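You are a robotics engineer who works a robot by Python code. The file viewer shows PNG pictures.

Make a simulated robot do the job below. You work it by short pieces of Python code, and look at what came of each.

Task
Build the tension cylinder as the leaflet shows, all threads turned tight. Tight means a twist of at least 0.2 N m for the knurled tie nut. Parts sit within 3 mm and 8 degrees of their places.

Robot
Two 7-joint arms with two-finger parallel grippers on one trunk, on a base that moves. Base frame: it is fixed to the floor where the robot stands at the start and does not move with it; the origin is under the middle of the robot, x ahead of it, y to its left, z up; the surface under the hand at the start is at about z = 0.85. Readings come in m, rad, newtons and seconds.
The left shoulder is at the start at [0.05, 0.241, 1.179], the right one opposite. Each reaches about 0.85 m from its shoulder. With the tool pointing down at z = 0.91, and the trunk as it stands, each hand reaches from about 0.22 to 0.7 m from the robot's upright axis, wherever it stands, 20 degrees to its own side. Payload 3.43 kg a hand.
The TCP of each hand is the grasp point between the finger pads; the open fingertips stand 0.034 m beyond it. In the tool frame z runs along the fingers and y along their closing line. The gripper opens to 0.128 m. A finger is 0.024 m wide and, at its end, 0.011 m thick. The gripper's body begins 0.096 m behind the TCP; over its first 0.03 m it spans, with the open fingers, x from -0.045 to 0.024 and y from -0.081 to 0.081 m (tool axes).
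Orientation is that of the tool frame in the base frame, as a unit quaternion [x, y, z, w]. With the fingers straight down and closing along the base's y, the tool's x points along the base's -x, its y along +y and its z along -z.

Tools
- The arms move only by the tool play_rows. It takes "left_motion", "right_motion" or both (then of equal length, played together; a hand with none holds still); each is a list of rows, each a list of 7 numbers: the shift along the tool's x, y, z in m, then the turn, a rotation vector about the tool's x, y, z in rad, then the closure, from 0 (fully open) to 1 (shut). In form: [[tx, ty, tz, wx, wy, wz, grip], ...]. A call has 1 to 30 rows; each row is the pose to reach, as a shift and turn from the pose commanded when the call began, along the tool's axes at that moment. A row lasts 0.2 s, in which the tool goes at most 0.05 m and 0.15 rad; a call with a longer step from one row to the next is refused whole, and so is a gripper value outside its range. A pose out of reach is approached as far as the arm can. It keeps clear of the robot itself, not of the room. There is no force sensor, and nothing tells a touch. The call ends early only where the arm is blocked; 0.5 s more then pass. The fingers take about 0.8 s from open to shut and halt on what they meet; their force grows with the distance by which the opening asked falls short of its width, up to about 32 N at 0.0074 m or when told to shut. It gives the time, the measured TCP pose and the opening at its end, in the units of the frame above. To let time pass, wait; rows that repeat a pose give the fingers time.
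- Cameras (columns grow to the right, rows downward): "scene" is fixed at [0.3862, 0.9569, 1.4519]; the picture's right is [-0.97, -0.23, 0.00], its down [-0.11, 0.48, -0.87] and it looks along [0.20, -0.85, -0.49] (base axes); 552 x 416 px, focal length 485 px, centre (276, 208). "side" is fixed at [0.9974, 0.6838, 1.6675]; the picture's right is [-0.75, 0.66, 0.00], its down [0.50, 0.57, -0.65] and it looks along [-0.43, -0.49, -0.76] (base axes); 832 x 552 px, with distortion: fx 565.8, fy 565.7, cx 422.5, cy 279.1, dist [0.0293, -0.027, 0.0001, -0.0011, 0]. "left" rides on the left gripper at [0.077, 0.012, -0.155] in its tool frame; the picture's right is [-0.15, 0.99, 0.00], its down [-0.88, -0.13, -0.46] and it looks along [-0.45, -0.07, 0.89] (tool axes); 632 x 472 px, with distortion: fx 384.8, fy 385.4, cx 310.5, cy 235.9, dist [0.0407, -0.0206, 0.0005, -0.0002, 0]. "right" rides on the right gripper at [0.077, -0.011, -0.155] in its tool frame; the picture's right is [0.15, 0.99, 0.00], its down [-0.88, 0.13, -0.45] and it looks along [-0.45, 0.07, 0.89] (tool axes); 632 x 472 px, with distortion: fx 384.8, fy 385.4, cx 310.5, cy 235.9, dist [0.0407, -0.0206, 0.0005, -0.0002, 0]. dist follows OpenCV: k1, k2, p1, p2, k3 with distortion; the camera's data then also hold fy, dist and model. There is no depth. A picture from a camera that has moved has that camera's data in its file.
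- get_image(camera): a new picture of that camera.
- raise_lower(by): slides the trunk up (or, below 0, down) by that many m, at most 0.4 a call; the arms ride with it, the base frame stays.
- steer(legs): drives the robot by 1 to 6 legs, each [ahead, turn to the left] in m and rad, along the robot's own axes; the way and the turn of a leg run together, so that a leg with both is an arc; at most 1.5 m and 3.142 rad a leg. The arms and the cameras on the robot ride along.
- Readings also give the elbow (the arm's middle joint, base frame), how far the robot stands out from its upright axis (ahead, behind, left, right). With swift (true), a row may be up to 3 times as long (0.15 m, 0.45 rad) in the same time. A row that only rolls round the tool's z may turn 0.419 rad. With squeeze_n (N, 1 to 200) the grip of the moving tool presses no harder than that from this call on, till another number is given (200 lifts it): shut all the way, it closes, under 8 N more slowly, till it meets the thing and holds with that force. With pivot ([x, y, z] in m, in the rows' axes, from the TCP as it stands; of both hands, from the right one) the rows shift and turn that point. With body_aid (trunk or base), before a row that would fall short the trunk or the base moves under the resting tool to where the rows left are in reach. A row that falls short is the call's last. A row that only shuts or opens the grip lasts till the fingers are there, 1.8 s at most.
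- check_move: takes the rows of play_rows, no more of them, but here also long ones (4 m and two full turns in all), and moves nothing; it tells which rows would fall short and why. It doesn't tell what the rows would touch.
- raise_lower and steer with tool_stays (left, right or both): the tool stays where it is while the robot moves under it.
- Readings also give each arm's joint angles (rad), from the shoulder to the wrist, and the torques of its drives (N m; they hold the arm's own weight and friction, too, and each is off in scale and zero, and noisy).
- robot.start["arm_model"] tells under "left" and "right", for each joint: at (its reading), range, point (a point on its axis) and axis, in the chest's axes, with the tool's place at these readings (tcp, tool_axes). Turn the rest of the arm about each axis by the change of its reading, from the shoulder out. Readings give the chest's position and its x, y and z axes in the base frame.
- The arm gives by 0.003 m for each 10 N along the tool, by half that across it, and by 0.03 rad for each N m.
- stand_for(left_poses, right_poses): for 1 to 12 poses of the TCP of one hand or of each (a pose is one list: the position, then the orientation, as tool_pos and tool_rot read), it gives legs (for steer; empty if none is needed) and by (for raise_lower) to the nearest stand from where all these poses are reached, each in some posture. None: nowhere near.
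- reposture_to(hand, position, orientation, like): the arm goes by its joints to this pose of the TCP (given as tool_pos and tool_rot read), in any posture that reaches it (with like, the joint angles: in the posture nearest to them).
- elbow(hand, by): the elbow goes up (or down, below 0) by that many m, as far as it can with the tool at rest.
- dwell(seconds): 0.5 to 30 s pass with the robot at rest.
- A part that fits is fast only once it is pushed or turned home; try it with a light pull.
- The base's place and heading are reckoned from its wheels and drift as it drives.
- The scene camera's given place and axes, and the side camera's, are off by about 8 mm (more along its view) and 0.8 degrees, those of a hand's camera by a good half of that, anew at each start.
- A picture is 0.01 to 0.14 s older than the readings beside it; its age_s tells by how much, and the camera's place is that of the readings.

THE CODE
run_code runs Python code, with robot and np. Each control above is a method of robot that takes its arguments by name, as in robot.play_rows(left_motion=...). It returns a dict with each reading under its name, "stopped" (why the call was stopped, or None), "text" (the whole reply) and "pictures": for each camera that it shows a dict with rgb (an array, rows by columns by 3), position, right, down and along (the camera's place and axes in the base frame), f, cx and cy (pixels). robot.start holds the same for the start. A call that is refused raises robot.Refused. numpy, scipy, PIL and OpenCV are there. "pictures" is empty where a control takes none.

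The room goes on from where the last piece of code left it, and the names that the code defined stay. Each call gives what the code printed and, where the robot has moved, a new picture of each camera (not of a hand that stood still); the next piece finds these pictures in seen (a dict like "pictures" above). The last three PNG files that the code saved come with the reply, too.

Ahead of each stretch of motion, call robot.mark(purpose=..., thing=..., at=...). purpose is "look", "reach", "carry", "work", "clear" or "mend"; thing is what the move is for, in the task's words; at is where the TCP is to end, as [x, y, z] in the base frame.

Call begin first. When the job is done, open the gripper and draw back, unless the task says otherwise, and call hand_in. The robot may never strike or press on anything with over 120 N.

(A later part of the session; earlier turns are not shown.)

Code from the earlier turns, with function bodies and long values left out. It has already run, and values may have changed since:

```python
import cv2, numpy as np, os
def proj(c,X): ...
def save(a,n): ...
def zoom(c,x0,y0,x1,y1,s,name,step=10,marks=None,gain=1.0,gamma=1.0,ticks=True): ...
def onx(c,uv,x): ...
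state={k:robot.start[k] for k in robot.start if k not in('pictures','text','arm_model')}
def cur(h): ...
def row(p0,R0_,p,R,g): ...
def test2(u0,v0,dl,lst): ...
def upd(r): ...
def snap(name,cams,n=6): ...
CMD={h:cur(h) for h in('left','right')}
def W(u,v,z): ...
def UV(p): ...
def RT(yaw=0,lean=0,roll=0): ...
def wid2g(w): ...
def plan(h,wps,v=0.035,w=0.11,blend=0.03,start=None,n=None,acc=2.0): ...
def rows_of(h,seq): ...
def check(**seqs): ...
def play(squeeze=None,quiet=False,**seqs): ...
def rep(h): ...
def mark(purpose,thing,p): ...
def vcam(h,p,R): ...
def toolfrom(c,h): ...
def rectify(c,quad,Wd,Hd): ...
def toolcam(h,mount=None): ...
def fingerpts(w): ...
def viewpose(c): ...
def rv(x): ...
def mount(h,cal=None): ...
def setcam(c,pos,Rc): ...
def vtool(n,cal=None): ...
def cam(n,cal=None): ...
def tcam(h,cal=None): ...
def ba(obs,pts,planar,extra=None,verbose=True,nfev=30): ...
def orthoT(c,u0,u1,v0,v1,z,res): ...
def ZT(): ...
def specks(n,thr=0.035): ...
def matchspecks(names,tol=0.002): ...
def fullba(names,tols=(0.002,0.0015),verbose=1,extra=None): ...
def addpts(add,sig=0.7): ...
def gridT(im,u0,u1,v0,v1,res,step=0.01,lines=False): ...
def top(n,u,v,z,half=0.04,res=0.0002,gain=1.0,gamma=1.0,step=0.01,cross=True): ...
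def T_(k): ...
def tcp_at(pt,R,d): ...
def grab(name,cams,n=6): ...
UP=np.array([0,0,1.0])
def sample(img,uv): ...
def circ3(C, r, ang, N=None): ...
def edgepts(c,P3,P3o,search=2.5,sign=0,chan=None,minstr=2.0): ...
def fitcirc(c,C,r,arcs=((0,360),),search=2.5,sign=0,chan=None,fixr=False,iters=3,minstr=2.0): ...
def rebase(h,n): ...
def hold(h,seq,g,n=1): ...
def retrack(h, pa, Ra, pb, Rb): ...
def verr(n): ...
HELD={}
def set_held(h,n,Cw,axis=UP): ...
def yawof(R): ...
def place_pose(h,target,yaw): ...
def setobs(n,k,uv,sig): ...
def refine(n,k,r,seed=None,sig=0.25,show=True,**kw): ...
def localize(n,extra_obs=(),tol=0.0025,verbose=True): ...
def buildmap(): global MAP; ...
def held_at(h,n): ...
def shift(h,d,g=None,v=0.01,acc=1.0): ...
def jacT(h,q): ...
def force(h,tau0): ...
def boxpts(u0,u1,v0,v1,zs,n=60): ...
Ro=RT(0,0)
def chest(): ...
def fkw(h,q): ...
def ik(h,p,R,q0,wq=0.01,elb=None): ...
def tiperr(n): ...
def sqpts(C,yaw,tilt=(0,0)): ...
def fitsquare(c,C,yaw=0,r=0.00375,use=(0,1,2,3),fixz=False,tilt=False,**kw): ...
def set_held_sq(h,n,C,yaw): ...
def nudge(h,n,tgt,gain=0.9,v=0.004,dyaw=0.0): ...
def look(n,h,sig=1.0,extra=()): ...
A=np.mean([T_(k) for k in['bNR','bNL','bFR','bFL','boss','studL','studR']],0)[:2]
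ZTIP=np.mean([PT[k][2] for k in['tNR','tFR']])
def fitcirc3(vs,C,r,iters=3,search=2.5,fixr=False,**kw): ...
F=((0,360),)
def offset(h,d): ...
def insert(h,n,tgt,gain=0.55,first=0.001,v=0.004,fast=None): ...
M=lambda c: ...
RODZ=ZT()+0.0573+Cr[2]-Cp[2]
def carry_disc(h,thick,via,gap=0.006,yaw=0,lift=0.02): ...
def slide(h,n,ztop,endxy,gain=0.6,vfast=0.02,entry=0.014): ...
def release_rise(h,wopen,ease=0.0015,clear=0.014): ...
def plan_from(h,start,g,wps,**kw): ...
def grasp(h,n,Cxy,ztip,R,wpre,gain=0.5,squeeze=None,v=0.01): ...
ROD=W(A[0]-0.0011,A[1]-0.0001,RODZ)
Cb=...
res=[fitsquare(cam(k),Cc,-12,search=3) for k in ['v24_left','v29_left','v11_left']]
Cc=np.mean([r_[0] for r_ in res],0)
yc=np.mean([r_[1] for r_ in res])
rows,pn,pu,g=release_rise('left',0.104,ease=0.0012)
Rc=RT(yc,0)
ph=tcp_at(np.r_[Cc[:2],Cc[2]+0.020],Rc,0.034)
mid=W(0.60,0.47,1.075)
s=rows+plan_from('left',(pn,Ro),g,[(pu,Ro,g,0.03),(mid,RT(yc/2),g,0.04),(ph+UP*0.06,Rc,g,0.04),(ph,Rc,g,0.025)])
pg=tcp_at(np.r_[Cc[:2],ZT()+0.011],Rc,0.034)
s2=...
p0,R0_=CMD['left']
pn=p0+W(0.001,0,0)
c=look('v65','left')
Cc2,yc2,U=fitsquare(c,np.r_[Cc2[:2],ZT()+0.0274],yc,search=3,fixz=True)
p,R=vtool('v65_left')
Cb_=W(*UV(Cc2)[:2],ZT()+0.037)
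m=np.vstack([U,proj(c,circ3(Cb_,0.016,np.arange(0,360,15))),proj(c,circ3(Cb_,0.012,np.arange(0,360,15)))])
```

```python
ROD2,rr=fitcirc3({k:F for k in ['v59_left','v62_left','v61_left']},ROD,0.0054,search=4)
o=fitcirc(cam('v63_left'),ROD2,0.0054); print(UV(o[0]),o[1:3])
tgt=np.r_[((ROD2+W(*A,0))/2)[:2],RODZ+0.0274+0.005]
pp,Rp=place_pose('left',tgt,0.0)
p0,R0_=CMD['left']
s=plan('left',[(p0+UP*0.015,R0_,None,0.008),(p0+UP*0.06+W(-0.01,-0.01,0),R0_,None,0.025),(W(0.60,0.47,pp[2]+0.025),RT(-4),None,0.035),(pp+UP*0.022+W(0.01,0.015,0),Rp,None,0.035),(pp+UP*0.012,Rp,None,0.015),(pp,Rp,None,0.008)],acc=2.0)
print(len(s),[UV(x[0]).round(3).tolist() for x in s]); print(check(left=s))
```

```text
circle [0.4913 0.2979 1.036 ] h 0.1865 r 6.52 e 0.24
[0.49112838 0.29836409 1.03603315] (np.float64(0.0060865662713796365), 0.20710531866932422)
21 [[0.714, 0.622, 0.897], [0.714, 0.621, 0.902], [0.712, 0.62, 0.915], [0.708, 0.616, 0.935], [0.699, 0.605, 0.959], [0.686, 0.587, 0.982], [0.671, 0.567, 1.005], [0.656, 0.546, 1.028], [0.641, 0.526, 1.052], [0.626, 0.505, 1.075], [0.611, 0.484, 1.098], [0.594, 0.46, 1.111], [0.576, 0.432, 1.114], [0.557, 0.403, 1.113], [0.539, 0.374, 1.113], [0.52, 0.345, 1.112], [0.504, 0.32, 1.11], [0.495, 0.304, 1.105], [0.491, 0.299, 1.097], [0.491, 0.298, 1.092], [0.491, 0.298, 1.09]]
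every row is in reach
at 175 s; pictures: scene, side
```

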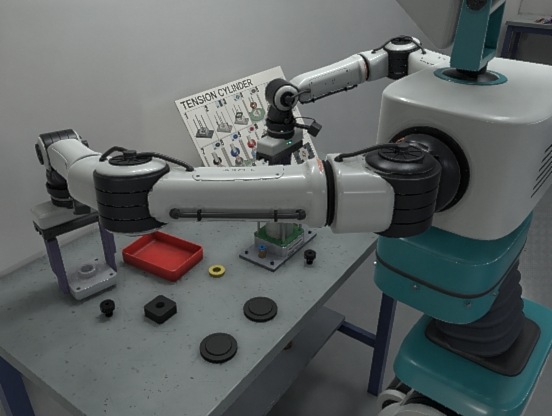

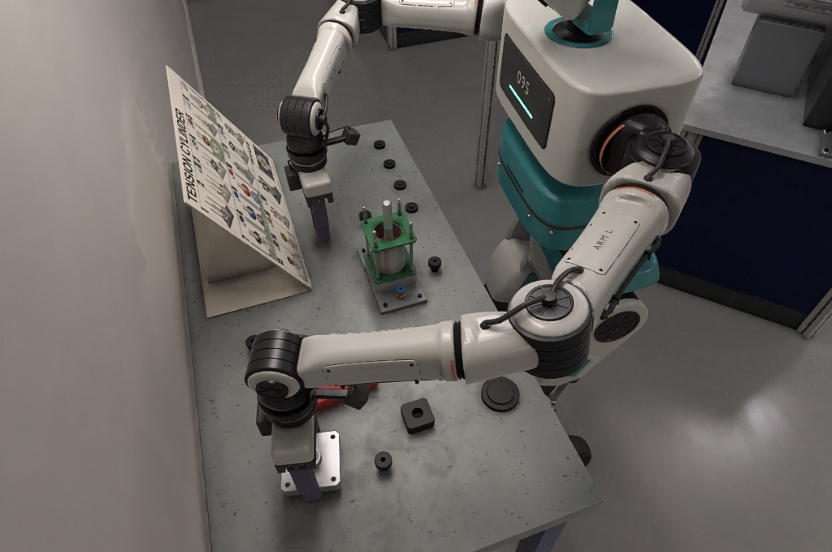

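```python
mark('carry','top cap',pp-UP*0.079); r=play(left=s)
tauL=np.array(state['left_joint torques'])
c=look('v66','left'); Cw=held_at('left','v66_left'); print('held',UV(Cw),Cw[2]-ZT())
C2,y2,U=fitsquare(c,Cw,0,search=3,tilt=True)
zoom(c,205,100,420,300,4,'a.png',marks=np.vstack([U,proj(c,circ3(np.r_[ROD2[:2],RODZ],0.0054,np.arange(0,360,15)))]),gain=1.1)
```

```text
left uvz [0.4913 0.2993 1.0892] err mm [ 0.8  0.9 -0.5] rot err [0.8 3.1 1.5] w 0.082 q [1.962, 0.36, -1.566, 1.768, -1.182, 1.639, -1.635] tau [12.97, 1.56, 7.48, -3.02, -0.13, 0.17, -0.01] t 179.4
localize v66_left 86 specks, median px 0.13
v66_left tcp [0.4907 0.2981 1.0897] tip err uvz mm [ 0.06 -0.26 -0.04] rot err uvz mrad [-0.7  3.8  0.5] vs readings [ 0.6 -0.4  0.2] [-0.5 -0.2 -0.2]
held [0.49126311 0.29815179 1.07127553] 0.22172772108990546
square [0.4913 0.2982 1.0712] h 0.2217 yaw 0.03 tilt deg [-0.02  0.2 ] r [np.float64(3.72), np.float64(3.77), np.float64(3.6), np.float64(3.61)] res [-0.01 -0.02  0.    0.01  0.03  0.01 -0.01 -0.  ]
at 179 s; pictures: scene, left, side, a.png
```

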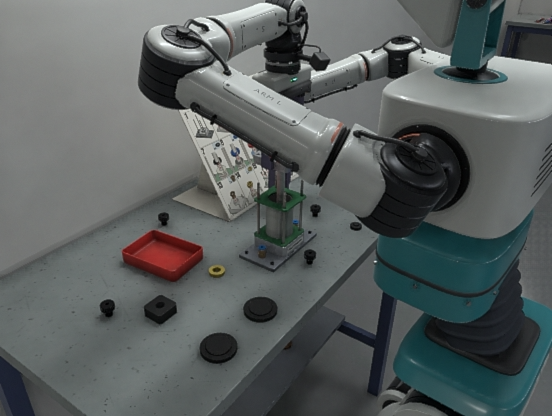

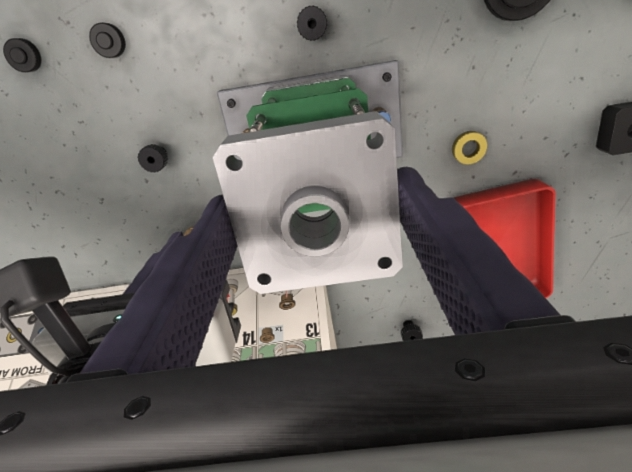

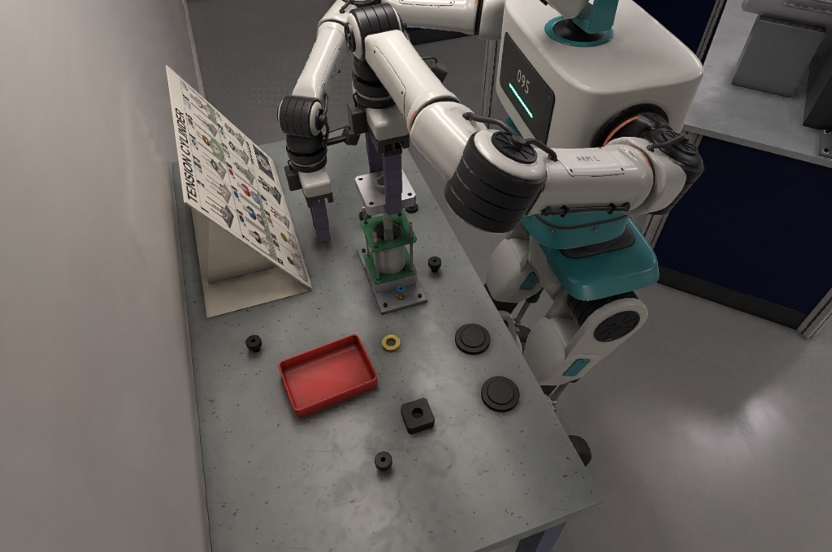

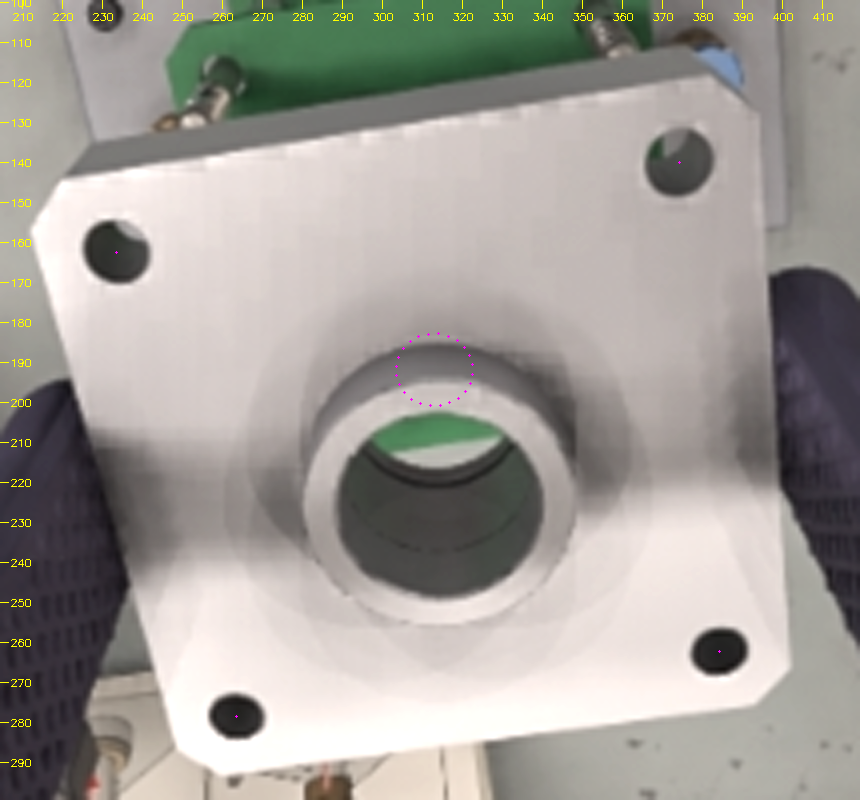

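```python
c=cam('v66_left')
for dz in [0,0.016,0.018,0.020,0.022]:
    print(dz,proj(c,C2+W(-0.041,0,0)-UP*dz).round(1))
x=int(round(proj(c,C2+W(-0.041,0,0))[0])); print([(y,c['rgb'][y,x].astype(int).tolist()) for y in range(114,133)])
t1=W(*A,ZTIP+0.020+0.003)
e=Cw-t1; p0,R0_=CMD['left']; d=-np.r_[e[:2],0]*0.5
Rp=rv(W(0.0003,-0.002,0))@R0_
s=plan('left',[(p0+d-UP*0.012,Rp,None,0.005),(p0+d-UP*(e[2]-0.005),Rp,None,0.01),(p0+d-UP*e[2],Rp,None,0.004)],acc=1.5)
mark('carry','top cap',s[-1][0]-UP*0.04); r=play(left=s)
c=look('v67','left'); Cw=held_at('left','v67_left'); print('held',UV(Cw),Cw[2]-ZT(),force('left',tauL))
C2,y2,U=fitsquare(c,Cw,0,search=3,tilt=True)
zoom(c,205,100,420,300,4,'a.png',marks=np.vstack([U,proj(c,sqpts(W(*A,ZTIP),0))]),gain=1.1)
```

```text
0 [299.7 131.4]
0.016 [300.5 124. ]
0.018 [300.6 123.1]
0.02 [300.7 122.3]
0.022 [300.8 121.5]
[(114, [57, 99, 66]), (115, [54, 94, 62]), (116, [49, 88, 57]), (117, [45, 83, 54]), (118, [42, 78, 50]), (119, [40, 74, 47]), (120, [38, 71, 45]), (121, [36, 67, 42]), (122, [37, 62, 42]), (123, [61, 76, 62]), (124, [99, 105, 98]), (125, [106, 107, 104]), (126, [107, 106, 105]), (127, [107, 106, 104]), (128, [108, 106, 105]), (129, [108, 106, 105]), (130, [107, 105, 103]), (131, [124, 120, 118]), (132, [177, 170, 168])]
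left uvz [0.4905 0.2994 1.0511] err mm [0.1 0.7 0.7] rot err [0.9 3.1 1.5] w 0.082 q [1.897, 0.372, -1.607, 1.824, -1.253, 1.576, -1.611] tau [13.17, 1.2, 7.77, -2.49, -0.05, -0.01, 0.04] t 181.3
localize v67_left 89 specks, median px 0.12
v67_left tcp [0.4901 0.2991 1.0507] tip err uvz mm [-0.52  0.36  0.24] rot err uvz mrad [-0.3  5.3  0.5] vs readings [-0.1 -0.3  0.1] [ 0.1  0.4 -0.3]
held [0.49064728 0.29913554 1.03228629] 0.182738485217805 [-1.3 -0.4  0.7]
square [0.4907 0.2992 1.0323] h 0.1827 yaw 0.01 tilt deg [0.02 0.21] r [np.float64(3.72), np.float64(3.73), np.float64(3.6), np.float64(3.6)] res [-0.    0.01  0.01 -0.02  0.01 -0.   -0.02  0.01]
at 181 s; pictures: scene, left, side, a.png
```

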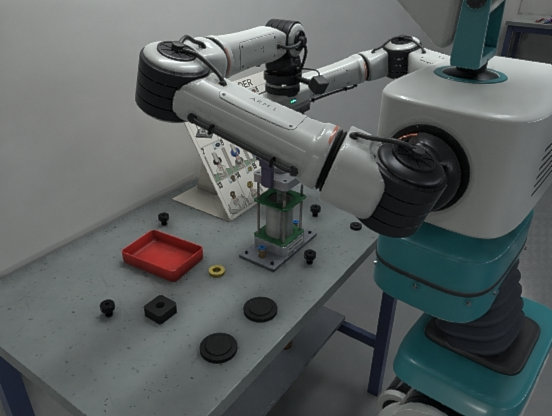

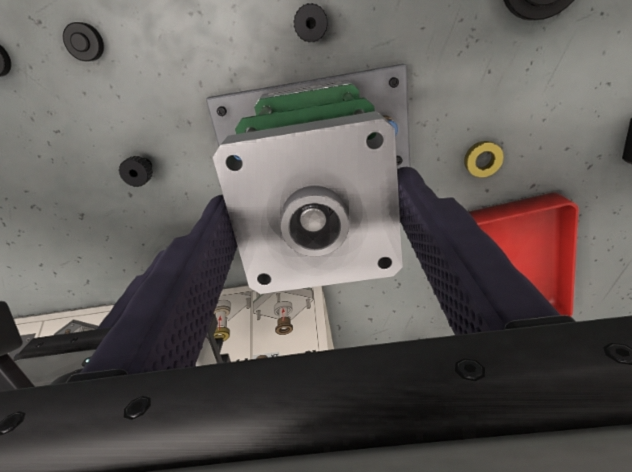

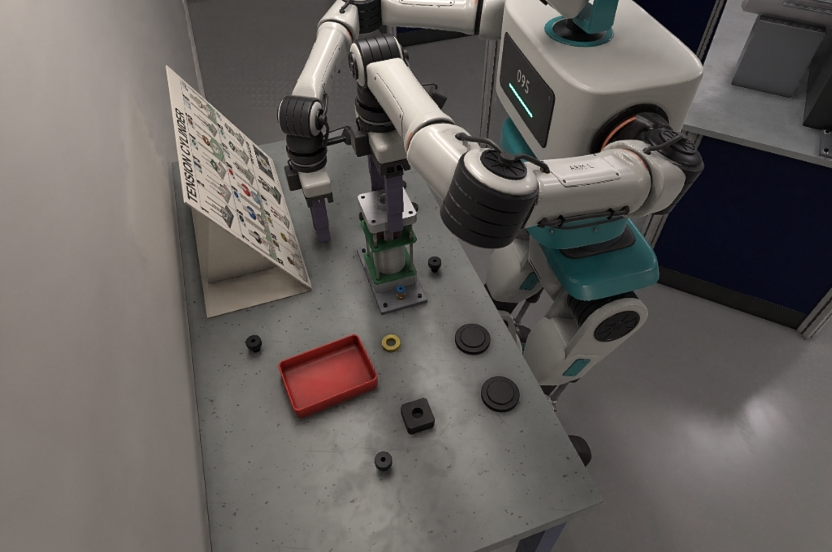

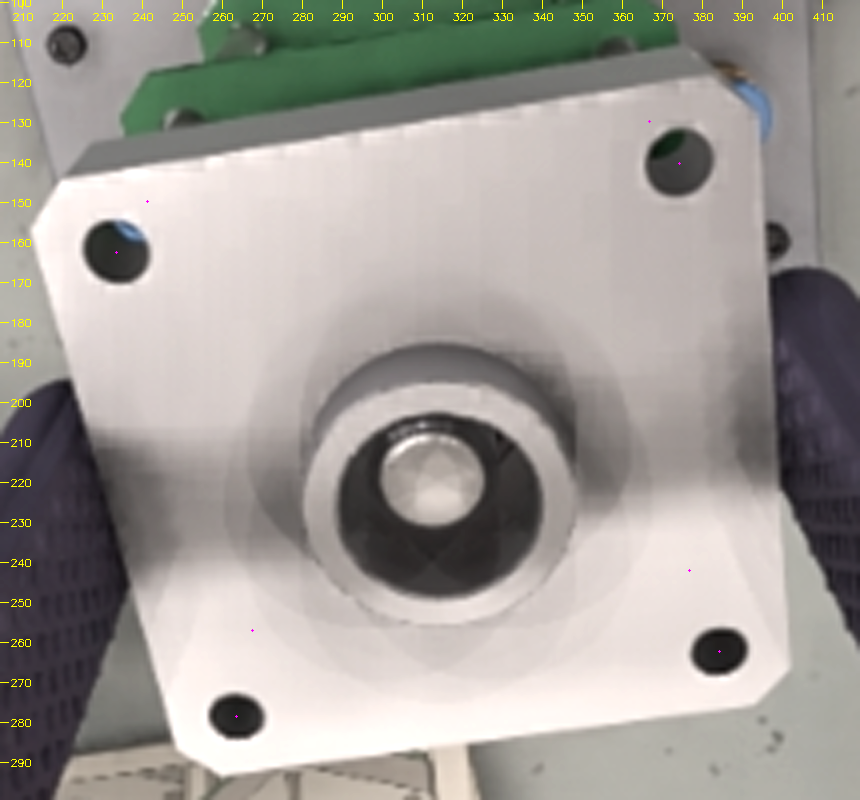

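```python
p0,R0_=CMD['left']; H=Cw[2]-ZT()-0.1535; d=W(0.0003,-0.0002,0)
s=plan('left',[(p0+d-UP*0.010,R0_,None,0.003),(p0+d-UP*(H-0.007),R0_,None,0.005),(p0+d-UP*H,R0_,None,0.0025)],acc=1.0)
mark('carry','top cap',s[-1][0]-UP*0.012); r=play(left=s)
c=look('v68','left'); Cw=held_at('left','v68_left'); print('held',UV(Cw),Cw[2]-ZT(),force('left',tauL))
zoom(c,205,100,420,300,4,'a.png',marks=np.vstack([proj(c,sqpts(Cw,0)),proj(c,sqpts(W(*A,ZTIP),0))]),gain=1.1)
```

```text
left uvz [0.4922 0.2986 1.0245] err mm [1.5 0.  3.3] rot err [-7.   4.6 -0.5] w 0.082 q [1.852, 0.379, -1.637, 1.85, -1.309, 1.531, -1.6] tau [10.99, -0.24, 4.9, -2.28, -0.68, 0.08, 0.03] t 183.8
localize v68_left 79 specks, median px 0.12
v68_left tcp [0.4913 0.2991 1.0253] tip err uvz mm [0.53 0.26 4.09] rot err uvz mrad [-9.1  2.   1. ] vs readings [0.2 0.2 0. ] [-1.   0.5  0.2]
held [0.49195494 0.29893583 1.00690489] 0.15735709031160117 [ 0.1 -2.  -8.1]
at 184 s; pictures: scene, left, side, a.png
```

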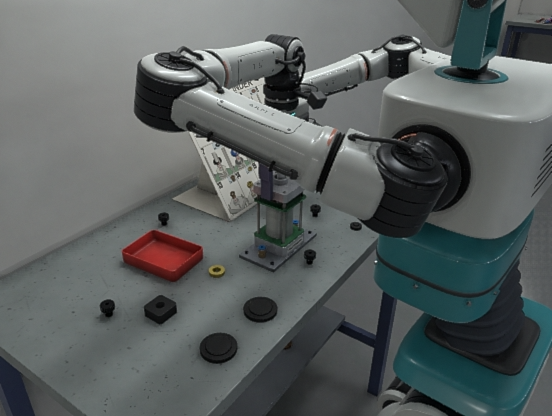

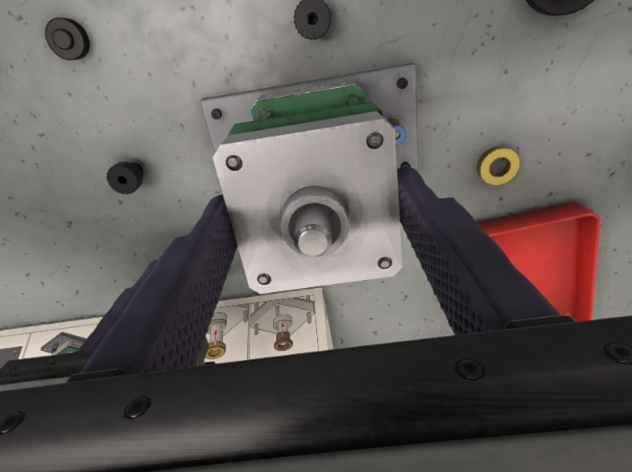

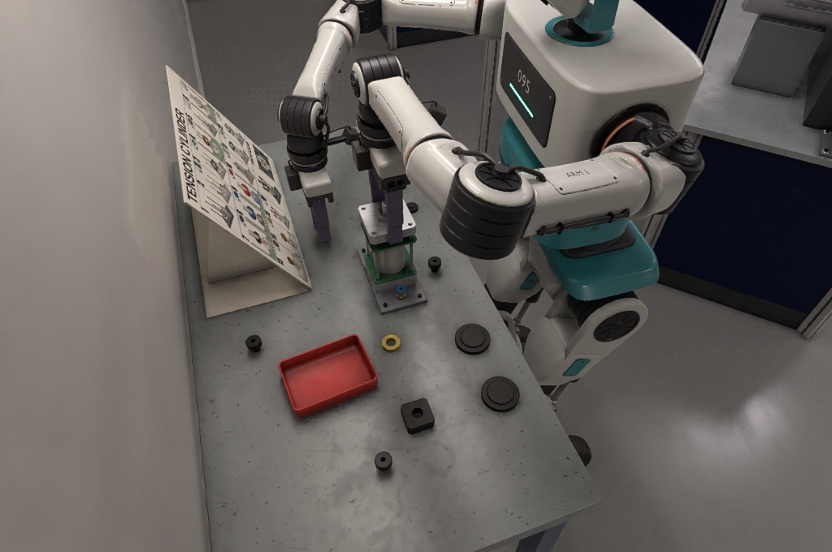

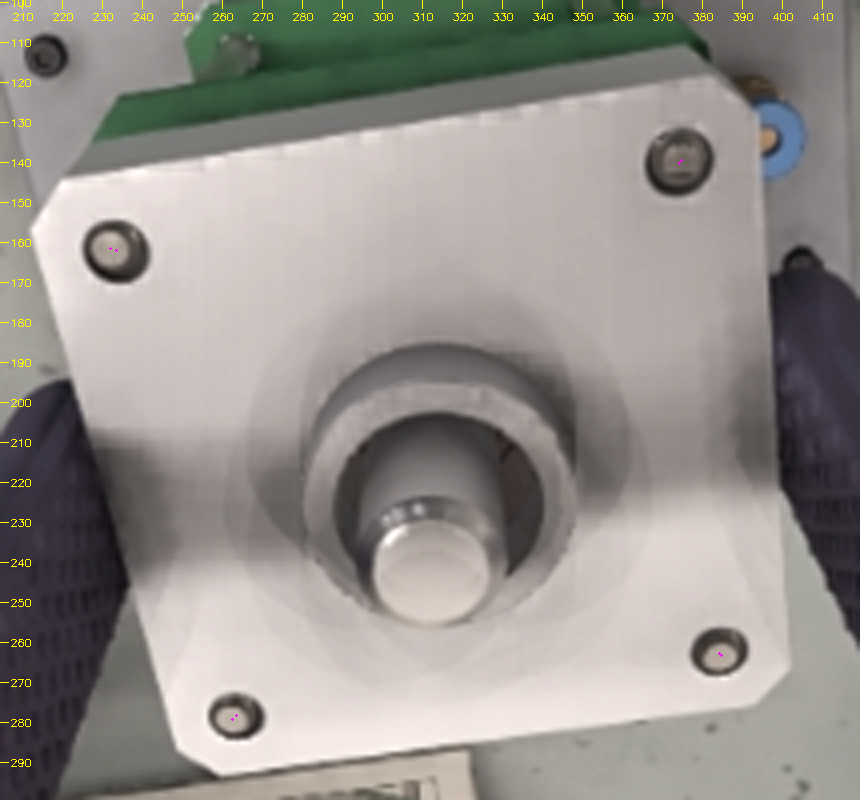

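```python
p0,R0_=CMD['left']; d=W(-0.0005,-0.0001,0)
s=[(p0+d*0.5+UP*0.003,R0_,1.0),(p0+d+UP*0.0045,R0_,1.0),(p0+d+UP*0.0035,R0_,1.0),(p0+d+UP*0.002,R0_,1.0),(p0+d+UP*0.0005,R0_,1.0),(p0+d-UP*0.001,R0_,1.0)]
mark('mend','top cap',s[-1][0]); r=play(left=s)
c=look('v69','left'); Cw=held_at('left','v69_left'); print('held',UV(Cw),Cw[2]-ZT(),force('left',tauL))
zoom(c,205,100,420,300,4,'a.png',marks=np.vstack([proj(c,sqpts(Cw,0)),proj(c,sqpts(W(*A,ZTIP),0))]),gain=1.1)
```

```text
left uvz [0.4907 0.2991 1.0185] err mm [ 0.5  0.6 -1.7] rot err [ 4.1 -1.6 -2.8] w 0.082 q [1.847, 0.374, -1.646, 1.861, -1.323, 1.529, -1.587] tau [13.18, 1.03, 7.7, -1.78, 0.22, 0.16, 0.05] t 185.3
localize v69_left 76 specks, median px 0.13
v69_left tcp [0.4896 0.2994 1.019 ] tip err uvz mm [-0.55  1.04 -1.16] rot err uvz mrad [ 2.6 -0.5  0.6] vs readings [-0.5 -0.2 -0.1] [-0.9  0.6  1.8]
held [0.4903491  0.29947771 1.00065017] 0.15110236996569093 [-3.1  0.5  1.5]
at 185 s; pictures: scene, left, side, a.png
```

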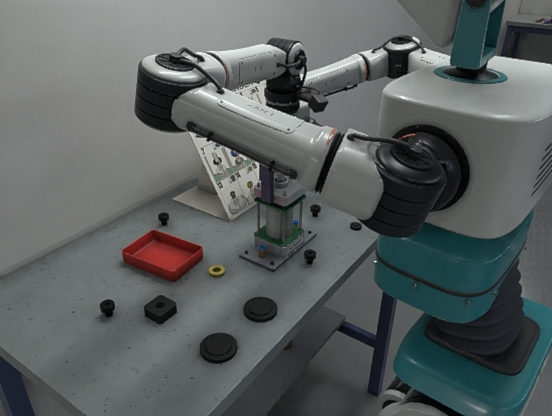

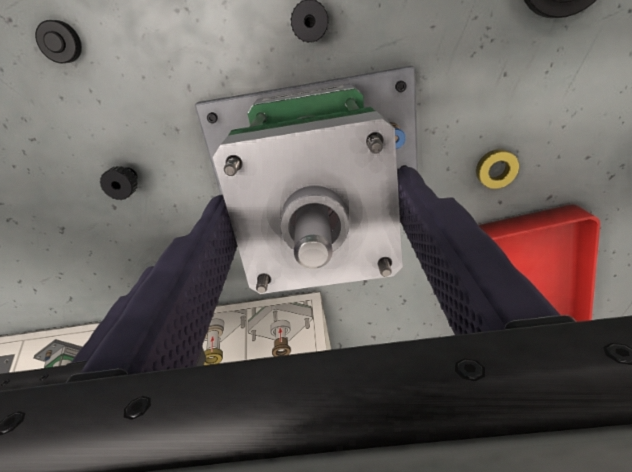

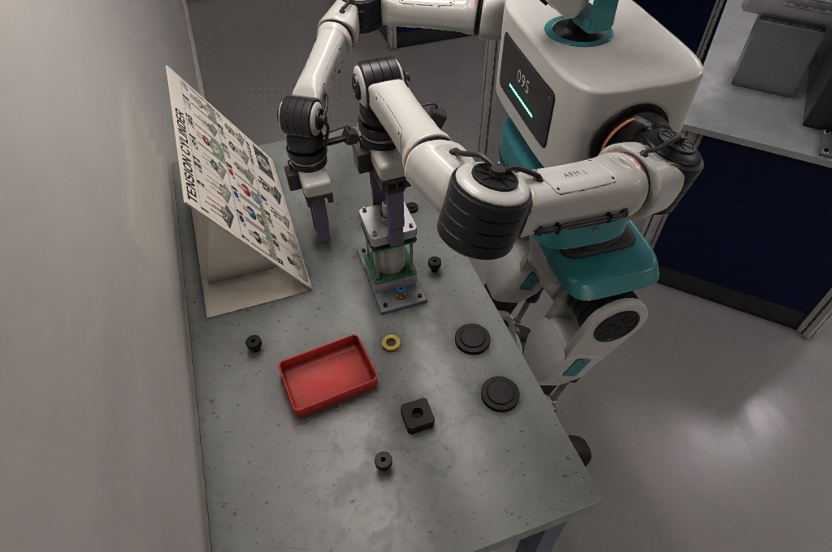

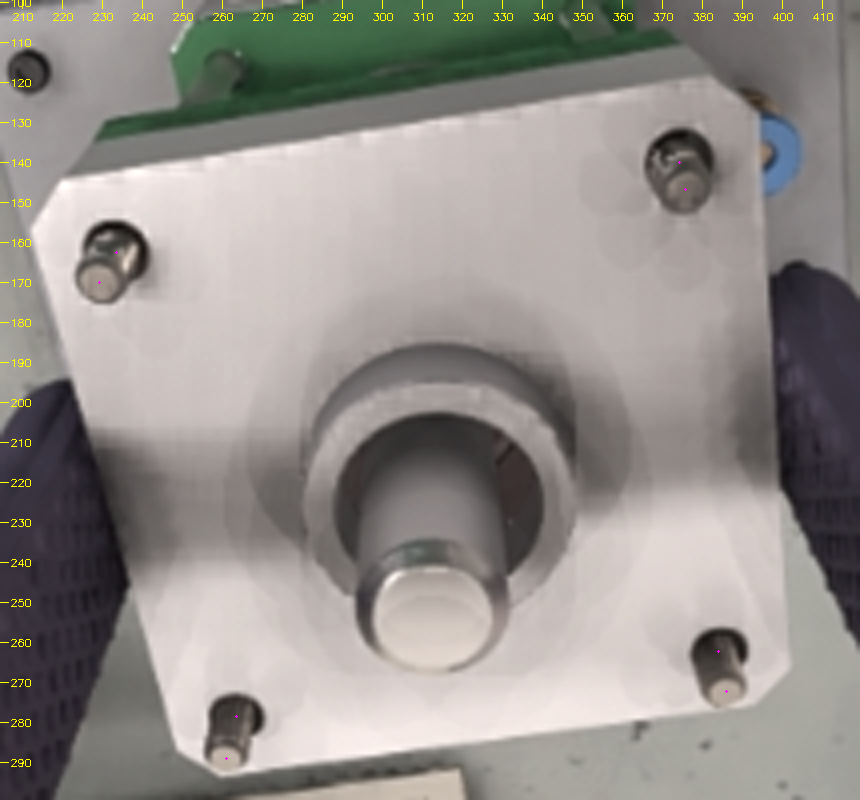

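```python
p0,R0_=CMD['left']; d=W(0.0004,-0.0004,0); H=Cw[2]-ZT()-0.1412+0.0025
s=plan('left',[(p0+d-UP*0.001,R0_,None,0.001),(p0+d-UP*H,R0_,None,0.0025)],acc=1.0)
mark('carry','top cap',s[-1][0]); r=play(left=s)
c=look('v70','left'); Cw=held_at('left','v70_left'); print('held',UV(Cw),Cw[2]-ZT(),force('left',tauL))
zoom(c,205,100,420,320,4,'a.png',marks=np.vstack([proj(c,sqpts(Cw,0)),proj(c,sqpts(W(*A,ZTIP),0))]),gain=1.1)
```

```text
left uvz [0.4918 0.2967 1.0093] err mm [ 1.1 -1.3  1.5] rot err [ 1.7 -3.2 -2.8] w 0.082 q [1.827, 0.365, -1.658, 1.854, -1.342, 1.517, -1.588] tau [11.42, -0.48, 7.52, -2.31, -0.06, -0.9, 0.07] t 186.8
localize v70_left 67 specks, median px 0.12
v70_left tcp [0.491  0.2979 1.0091] tip err uvz mm [ 0.39 -0.01  1.36] rot err uvz mrad [ 3.  -0.2 -1.6] vs readings [ 0.3  0.5 -0.5] [ 0.3  1.  -0.3]
held [0.49169282 0.29802624 0.99077553] 0.14122772733920563 [-1.5 -5.2 -4.1]
at 187 s; pictures: scene, left, side, a.png
```

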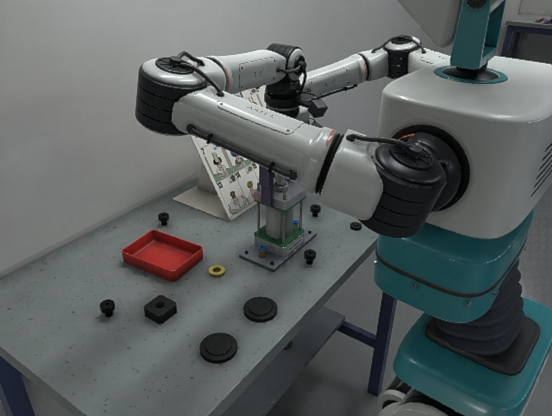

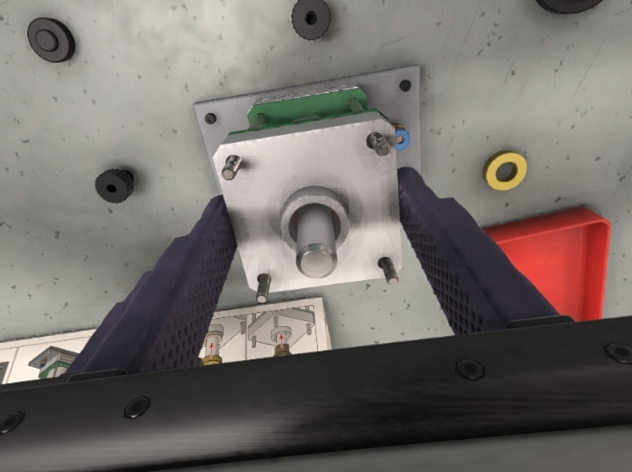

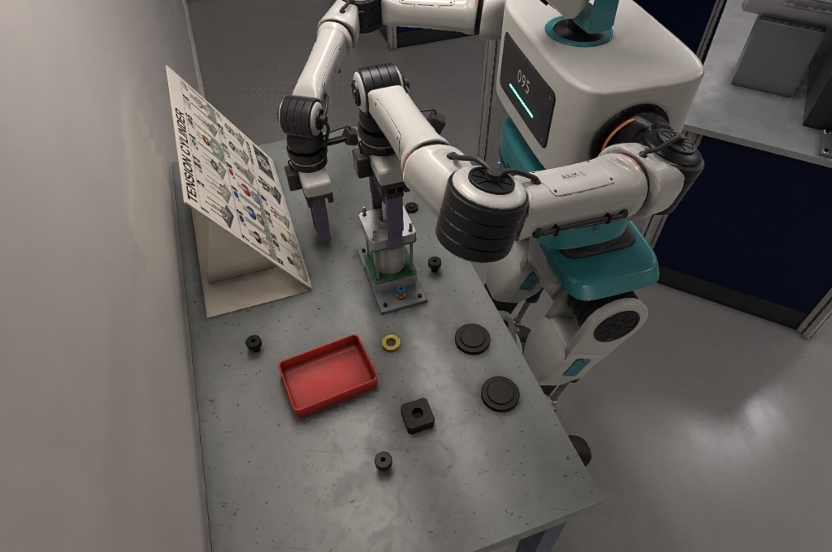

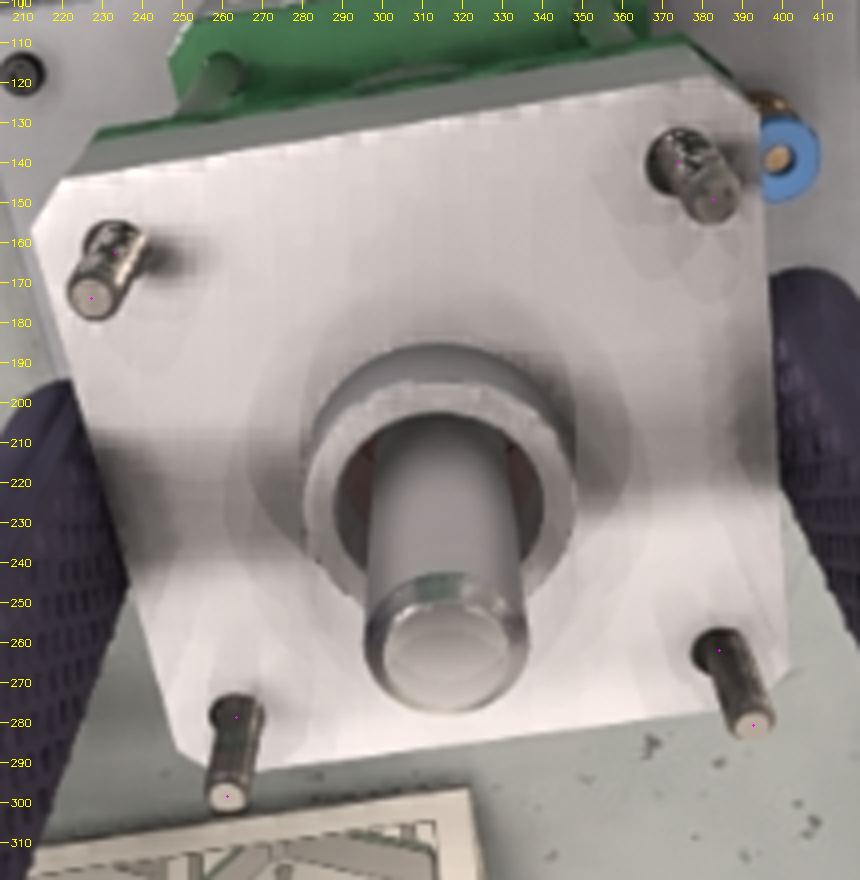

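```python
cr=cam('v61_right'); o=fitcirc(cr,Cb,0.0086,sign=1,search=3); print(UV(o[0]),o[1:3]); set_held('right','v61_right',o[0]); print(HELD['right'])
Cy=W(*T_('yellow')); print(UV(Cy),Cy[2]-ZT())
ks=['v70_left','v69_left','v63_left','v59_left','v66_left','v57_right','v49_right']
ims=[]
for k in ks[:1]+ks[4:]:
    cc=cam(k); u=proj(cc,Cy).astype(int); print(k,u)
    ims.append(zoom(cc,u[0]-30,u[1]-30,u[0]+30,u[1]+30,7,None,marks=np.vstack([proj(cc,circ3(Cy,0.016,np.arange(0,360,15))),proj(cc,circ3(Cy,0.0085,np.arange(0,360,30)))]),gain=1.1))
save(np.vstack([np.hstack(ims[:2]),np.hstack(ims[2:])]),'a.png')
```

```text
[0.5892737  0.15548492 0.87033178] (np.float64(0.008565717854198724), 0.2289202476527858)
{'pt': array([0.00109153, 0.00015391, 0.02940438]), 'R': array([[-9.30878029e-01,  3.65318593e-01,  2.90188523e-03],
       [ 3.65315354e-01,  9.30882455e-01, -1.59614443e-03],
       [-3.28441528e-03, -4.25712549e-04, -9.99994516e-01]])}
[0.53839784 0.45091012 0.85818222] 0.008634419721561648
v70_left [506 171]
v66_left [470 148]
v57_right [502 248]
v49_right [509 261]
at 187 s; pictures: a.png
```

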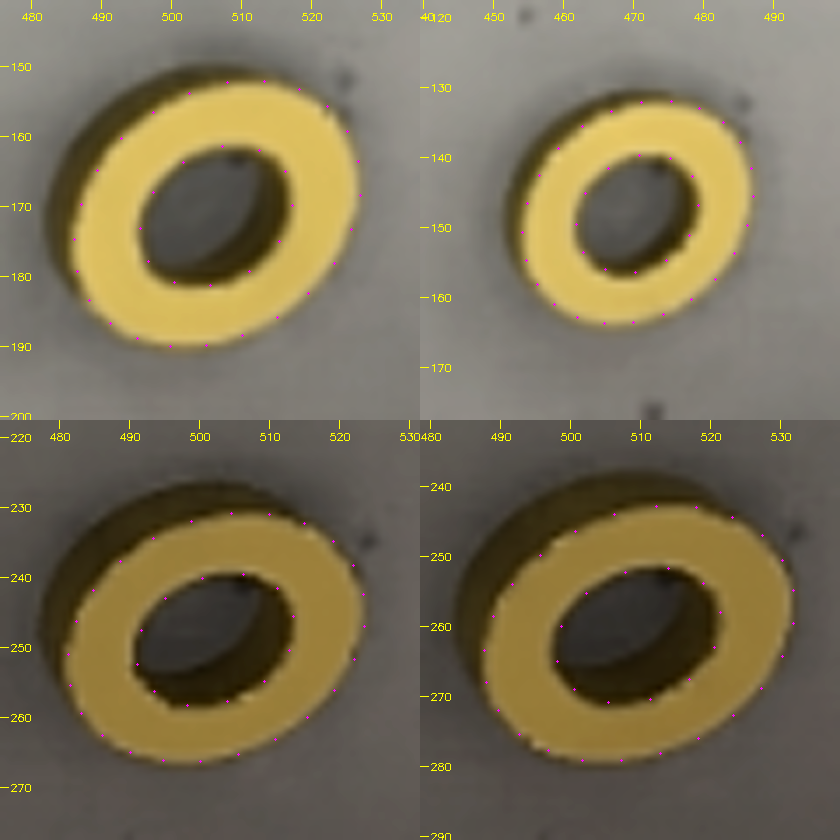

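```python
Cy,ry=fitcirc3({k:F for k in ['v70_left','v63_left','v66_left','v57_right','v49_right']},Cy,0.0086,sign=1)
c=cam('v70_left')
o=fitcirc(c,np.r_[ROD2[:2],RODZ],0.0055,search=4,sign=-1,arcs=((100,260),)); print(UV(o[0]),o[1:3])
o2=fitcirc(c,np.r_[ROD2[:2],RODZ-0.0025],0.008,search=3,arcs=((-110,70),)); print(UV(o2[0]),o2[1:3])
zoom(c,285,230,350,290,12,'a.png',marks=np.vstack([o[3],o2[3],proj(c,circ3(W(*A,RODZ),0.0054,np.arange(0,360,30)))]),gain=1.1)
```

```text
circle [0.5386 0.4508 0.8579] h 0.0084 r 8.64 e 0.08
[0.49151054 0.29843963 1.03891955] (np.float64(0.006203519153038378), 0.27292424370148516)
[0.48969842 0.29862826 1.03641955] (np.float64(0.007864456898104385), 0.07308872094588409)
at 187 s; pictures: a.png
```

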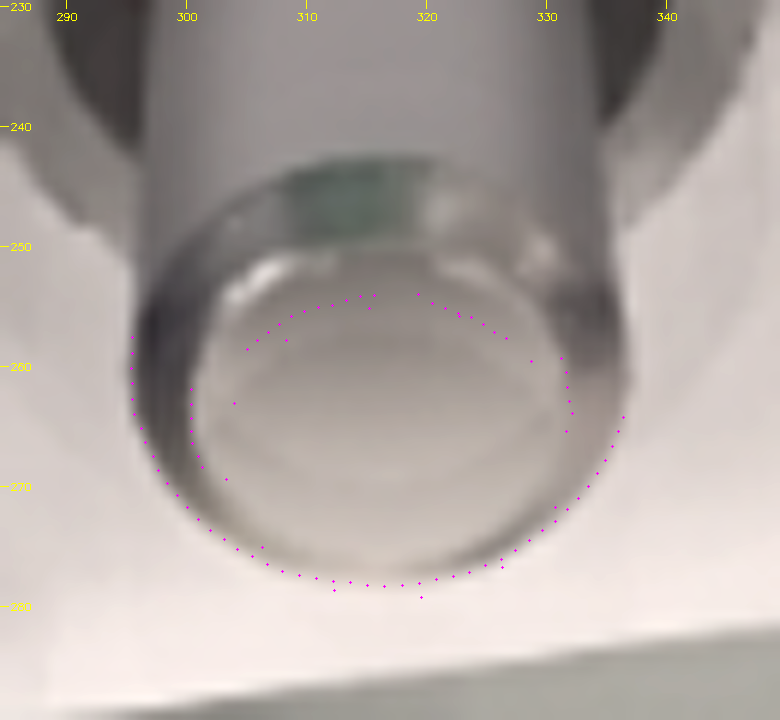

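```python
ROD=W(0.4899,0.2987,RODZ); CAPC=Cw.copy()
rows,pn,pu,g=release_rise('left',0.102,ease=0.0015)
ph=tcp_at(np.r_[Cy[:2],ZT()+0.010],Ro,0.034); g2=wid2g(0.050)
sL=plan_from('left',(pn,CMD['left'][1]),g,[(pu,Ro,g,0.03),(W(0.525,0.41,pu[2]),Ro,wid2g(0.075),0.04),(np.r_[ph[:2],1.01],Ro,g2,0.04),(ph+UP*0.03,Ro,g2,0.035),(ph,Ro,g2,0.015)])
tgt=ROD+UP*(0.0208+0.005); pp,Rp=place_pose('right',tgt,0); p0,R0_=CMD['right']
sR=plan('right',[(p0+UP*0.015,R0_,1.0,0.008),(p0+UP*0.12+W(-0.02,0.0,0),Rp,1.0,0.03),(W(0.545,0.185,pp[2]+0.016),Rp,1.0,0.03),(pp+UP*0.016+W(0.005,-0.012,0),Rp,1.0,0.03),(pp+UP*0.010,Rp,1.0,0.015),(pp,Rp,1.0,0.008)])
for i in range(max(len(sL),len(sR))): print(i,UV(sL[min(i,len(sL)-1)][0]).round(3),round(sL[min(i,len(sL)-1)][2],2),UV(sR[min(i,len(sR)-1)][0]).round(3))
print(check(left=sL+[sL[-1]]*(len(sR)-len(sL)),right=sR+[sR[-1]]*(len(sL)-len(sR))))
```

```text
0 [0.491 0.298 1.016] 0.2 [0.589 0.156 0.902]
1 [0.491 0.298 1.036] 0.2 [0.589 0.156 0.908]
2 [0.491 0.299 1.064] 0.22 [0.588 0.156 0.922]
3 [0.495 0.312 1.082] 0.29 [0.583 0.156 0.946]
4 [0.504 0.342 1.087] 0.36 [0.578 0.156 0.975]
5 [0.515 0.378 1.087] 0.43 [0.572 0.157 1.003]
6 [0.524 0.408 1.076] 0.51 [0.566 0.161 1.031]
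7 [0.532 0.429 1.05 ] 0.6 [0.559 0.169 1.059]
8 [0.536 0.444 1.017] 0.61 [0.551 0.177 1.086]
9 [0.538 0.45  0.984] 0.61 [0.542 0.192 1.104]
10 [0.539 0.451 0.951] 0.61 [0.531 0.214 1.11 ]
11 [0.539 0.451 0.925] 0.61 [0.518 0.241 1.11 ]
12 [0.539 0.451 0.907] 0.61 [0.505 0.267 1.11 ]
13 [0.539 0.451 0.897] 0.61 [0.496 0.287 1.107]
14 [0.539 0.451 0.894] 0.61 [0.492 0.297 1.102]
15 [0.539 0.451 0.894] 0.61 [0.491 0.299 1.096]
16 [0.539 0.451 0.894] 0.61 [0.491 0.299 1.094]
every row is in reach
at 187 s; pictures: scene, side
```

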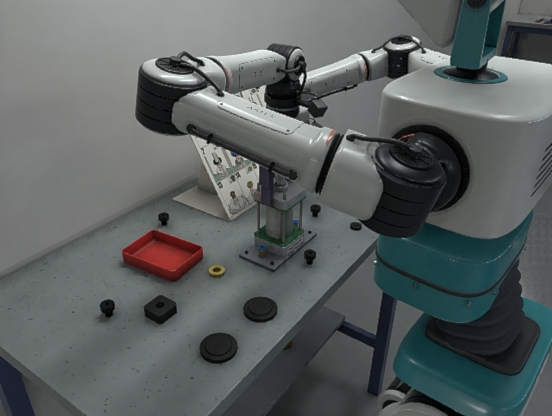

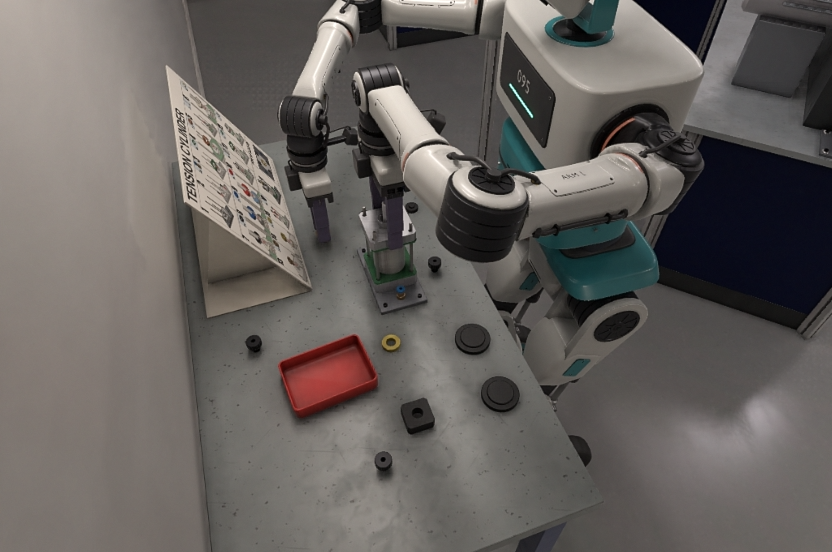

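```python
pw=W(0.545,0.492,0.965)
sL=plan_from('left',(pn,CMD['left'][1]),g,[(pu,Ro,g,0.03),(W(0.522,0.42,pu[2]),Ro,wid2g(0.075),0.04),(pw+UP*0.03,Ro,g2,0.035),(pw,Ro,g2,0.02)])
mark('clear','top cap',pn); play(left=rows,quiet=True)
mark('carry','bronze bush',pp-UP*0.05); r=play(left=sL,right=sR)
tauR=np.array(state['right_joint torques'])
cr=look('v71','right'); c=look('v71','left'); Cw=held_at('right','v71_right'); print('held',UV(Cw),Cw[2]-ZT(),'tgt',UV(tgt))
o=fitcirc(cr,Cw,0.0086,sign=1,search=3); print(UV(o[0]),o[1:3])
zoom(cr,250,130,400,260,6,'a.png',marks=np.vstack([proj(cr,circ3(Cw,0.0086,np.arange(0,360,15))),proj(cr,sqpts(W(*A,ZTIP),0))]),gain=1.6)
```

```text
left uvz [0.5469 0.4945 0.9648] err mm [ 1.9  2.5 -0.2] rot err [-3.6  2.7 -2.8] w 0.0499 q [1.724, 0.942, -1.709, 1.948, -1.489, 1.524, -2.065] tau [11.22, -0.61, 6.89, -1.13, -0.01, 0.07, 0.03] t 191.6
right uvz [0.4901 0.2985 1.0932] err mm [-0.8 -0.1 -0.9] rot err [-0.7  1.3  1.5] w 0.0287 q [1.986, 0.112, -1.58, 1.566, -1.162, 1.609, -1.765] tau [11.39, 1.49, 5.46, -2.86, -0.05, -0.19, 0.19] t 191.6
localize v71_right 83 specks, median px 0.12
v71_right tcp [0.4905 0.299  1.0945] tip err uvz mm [-0.43  0.47  0.42] rot err uvz mrad [ 0.5  0.1 -0.1] vs readings [-0.   0.3  0.3] [ 0.4 -0.6 -0.7]
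localize v71_left 40 specks, median px 0.09
v71_left tcp [0.5457 0.494  0.9652] tip err uvz mm [0.66 1.94 0.23] rot err uvz mrad [-2.3  2.2 -2.5] vs readings [ 0.1 -0.1 -0. ] [1.4 0.6 0.1]
held [0.4894689  0.29916682 1.06513922] 0.21559141475390875 tgt [0.4899     0.2987     1.06471955]
[0.48976641 0.29914943 1.06513922] (np.float64(0.008945382255769834), 0.1347630901404995)
at 192 s; pictures: scene, right, left, side, a.png
```

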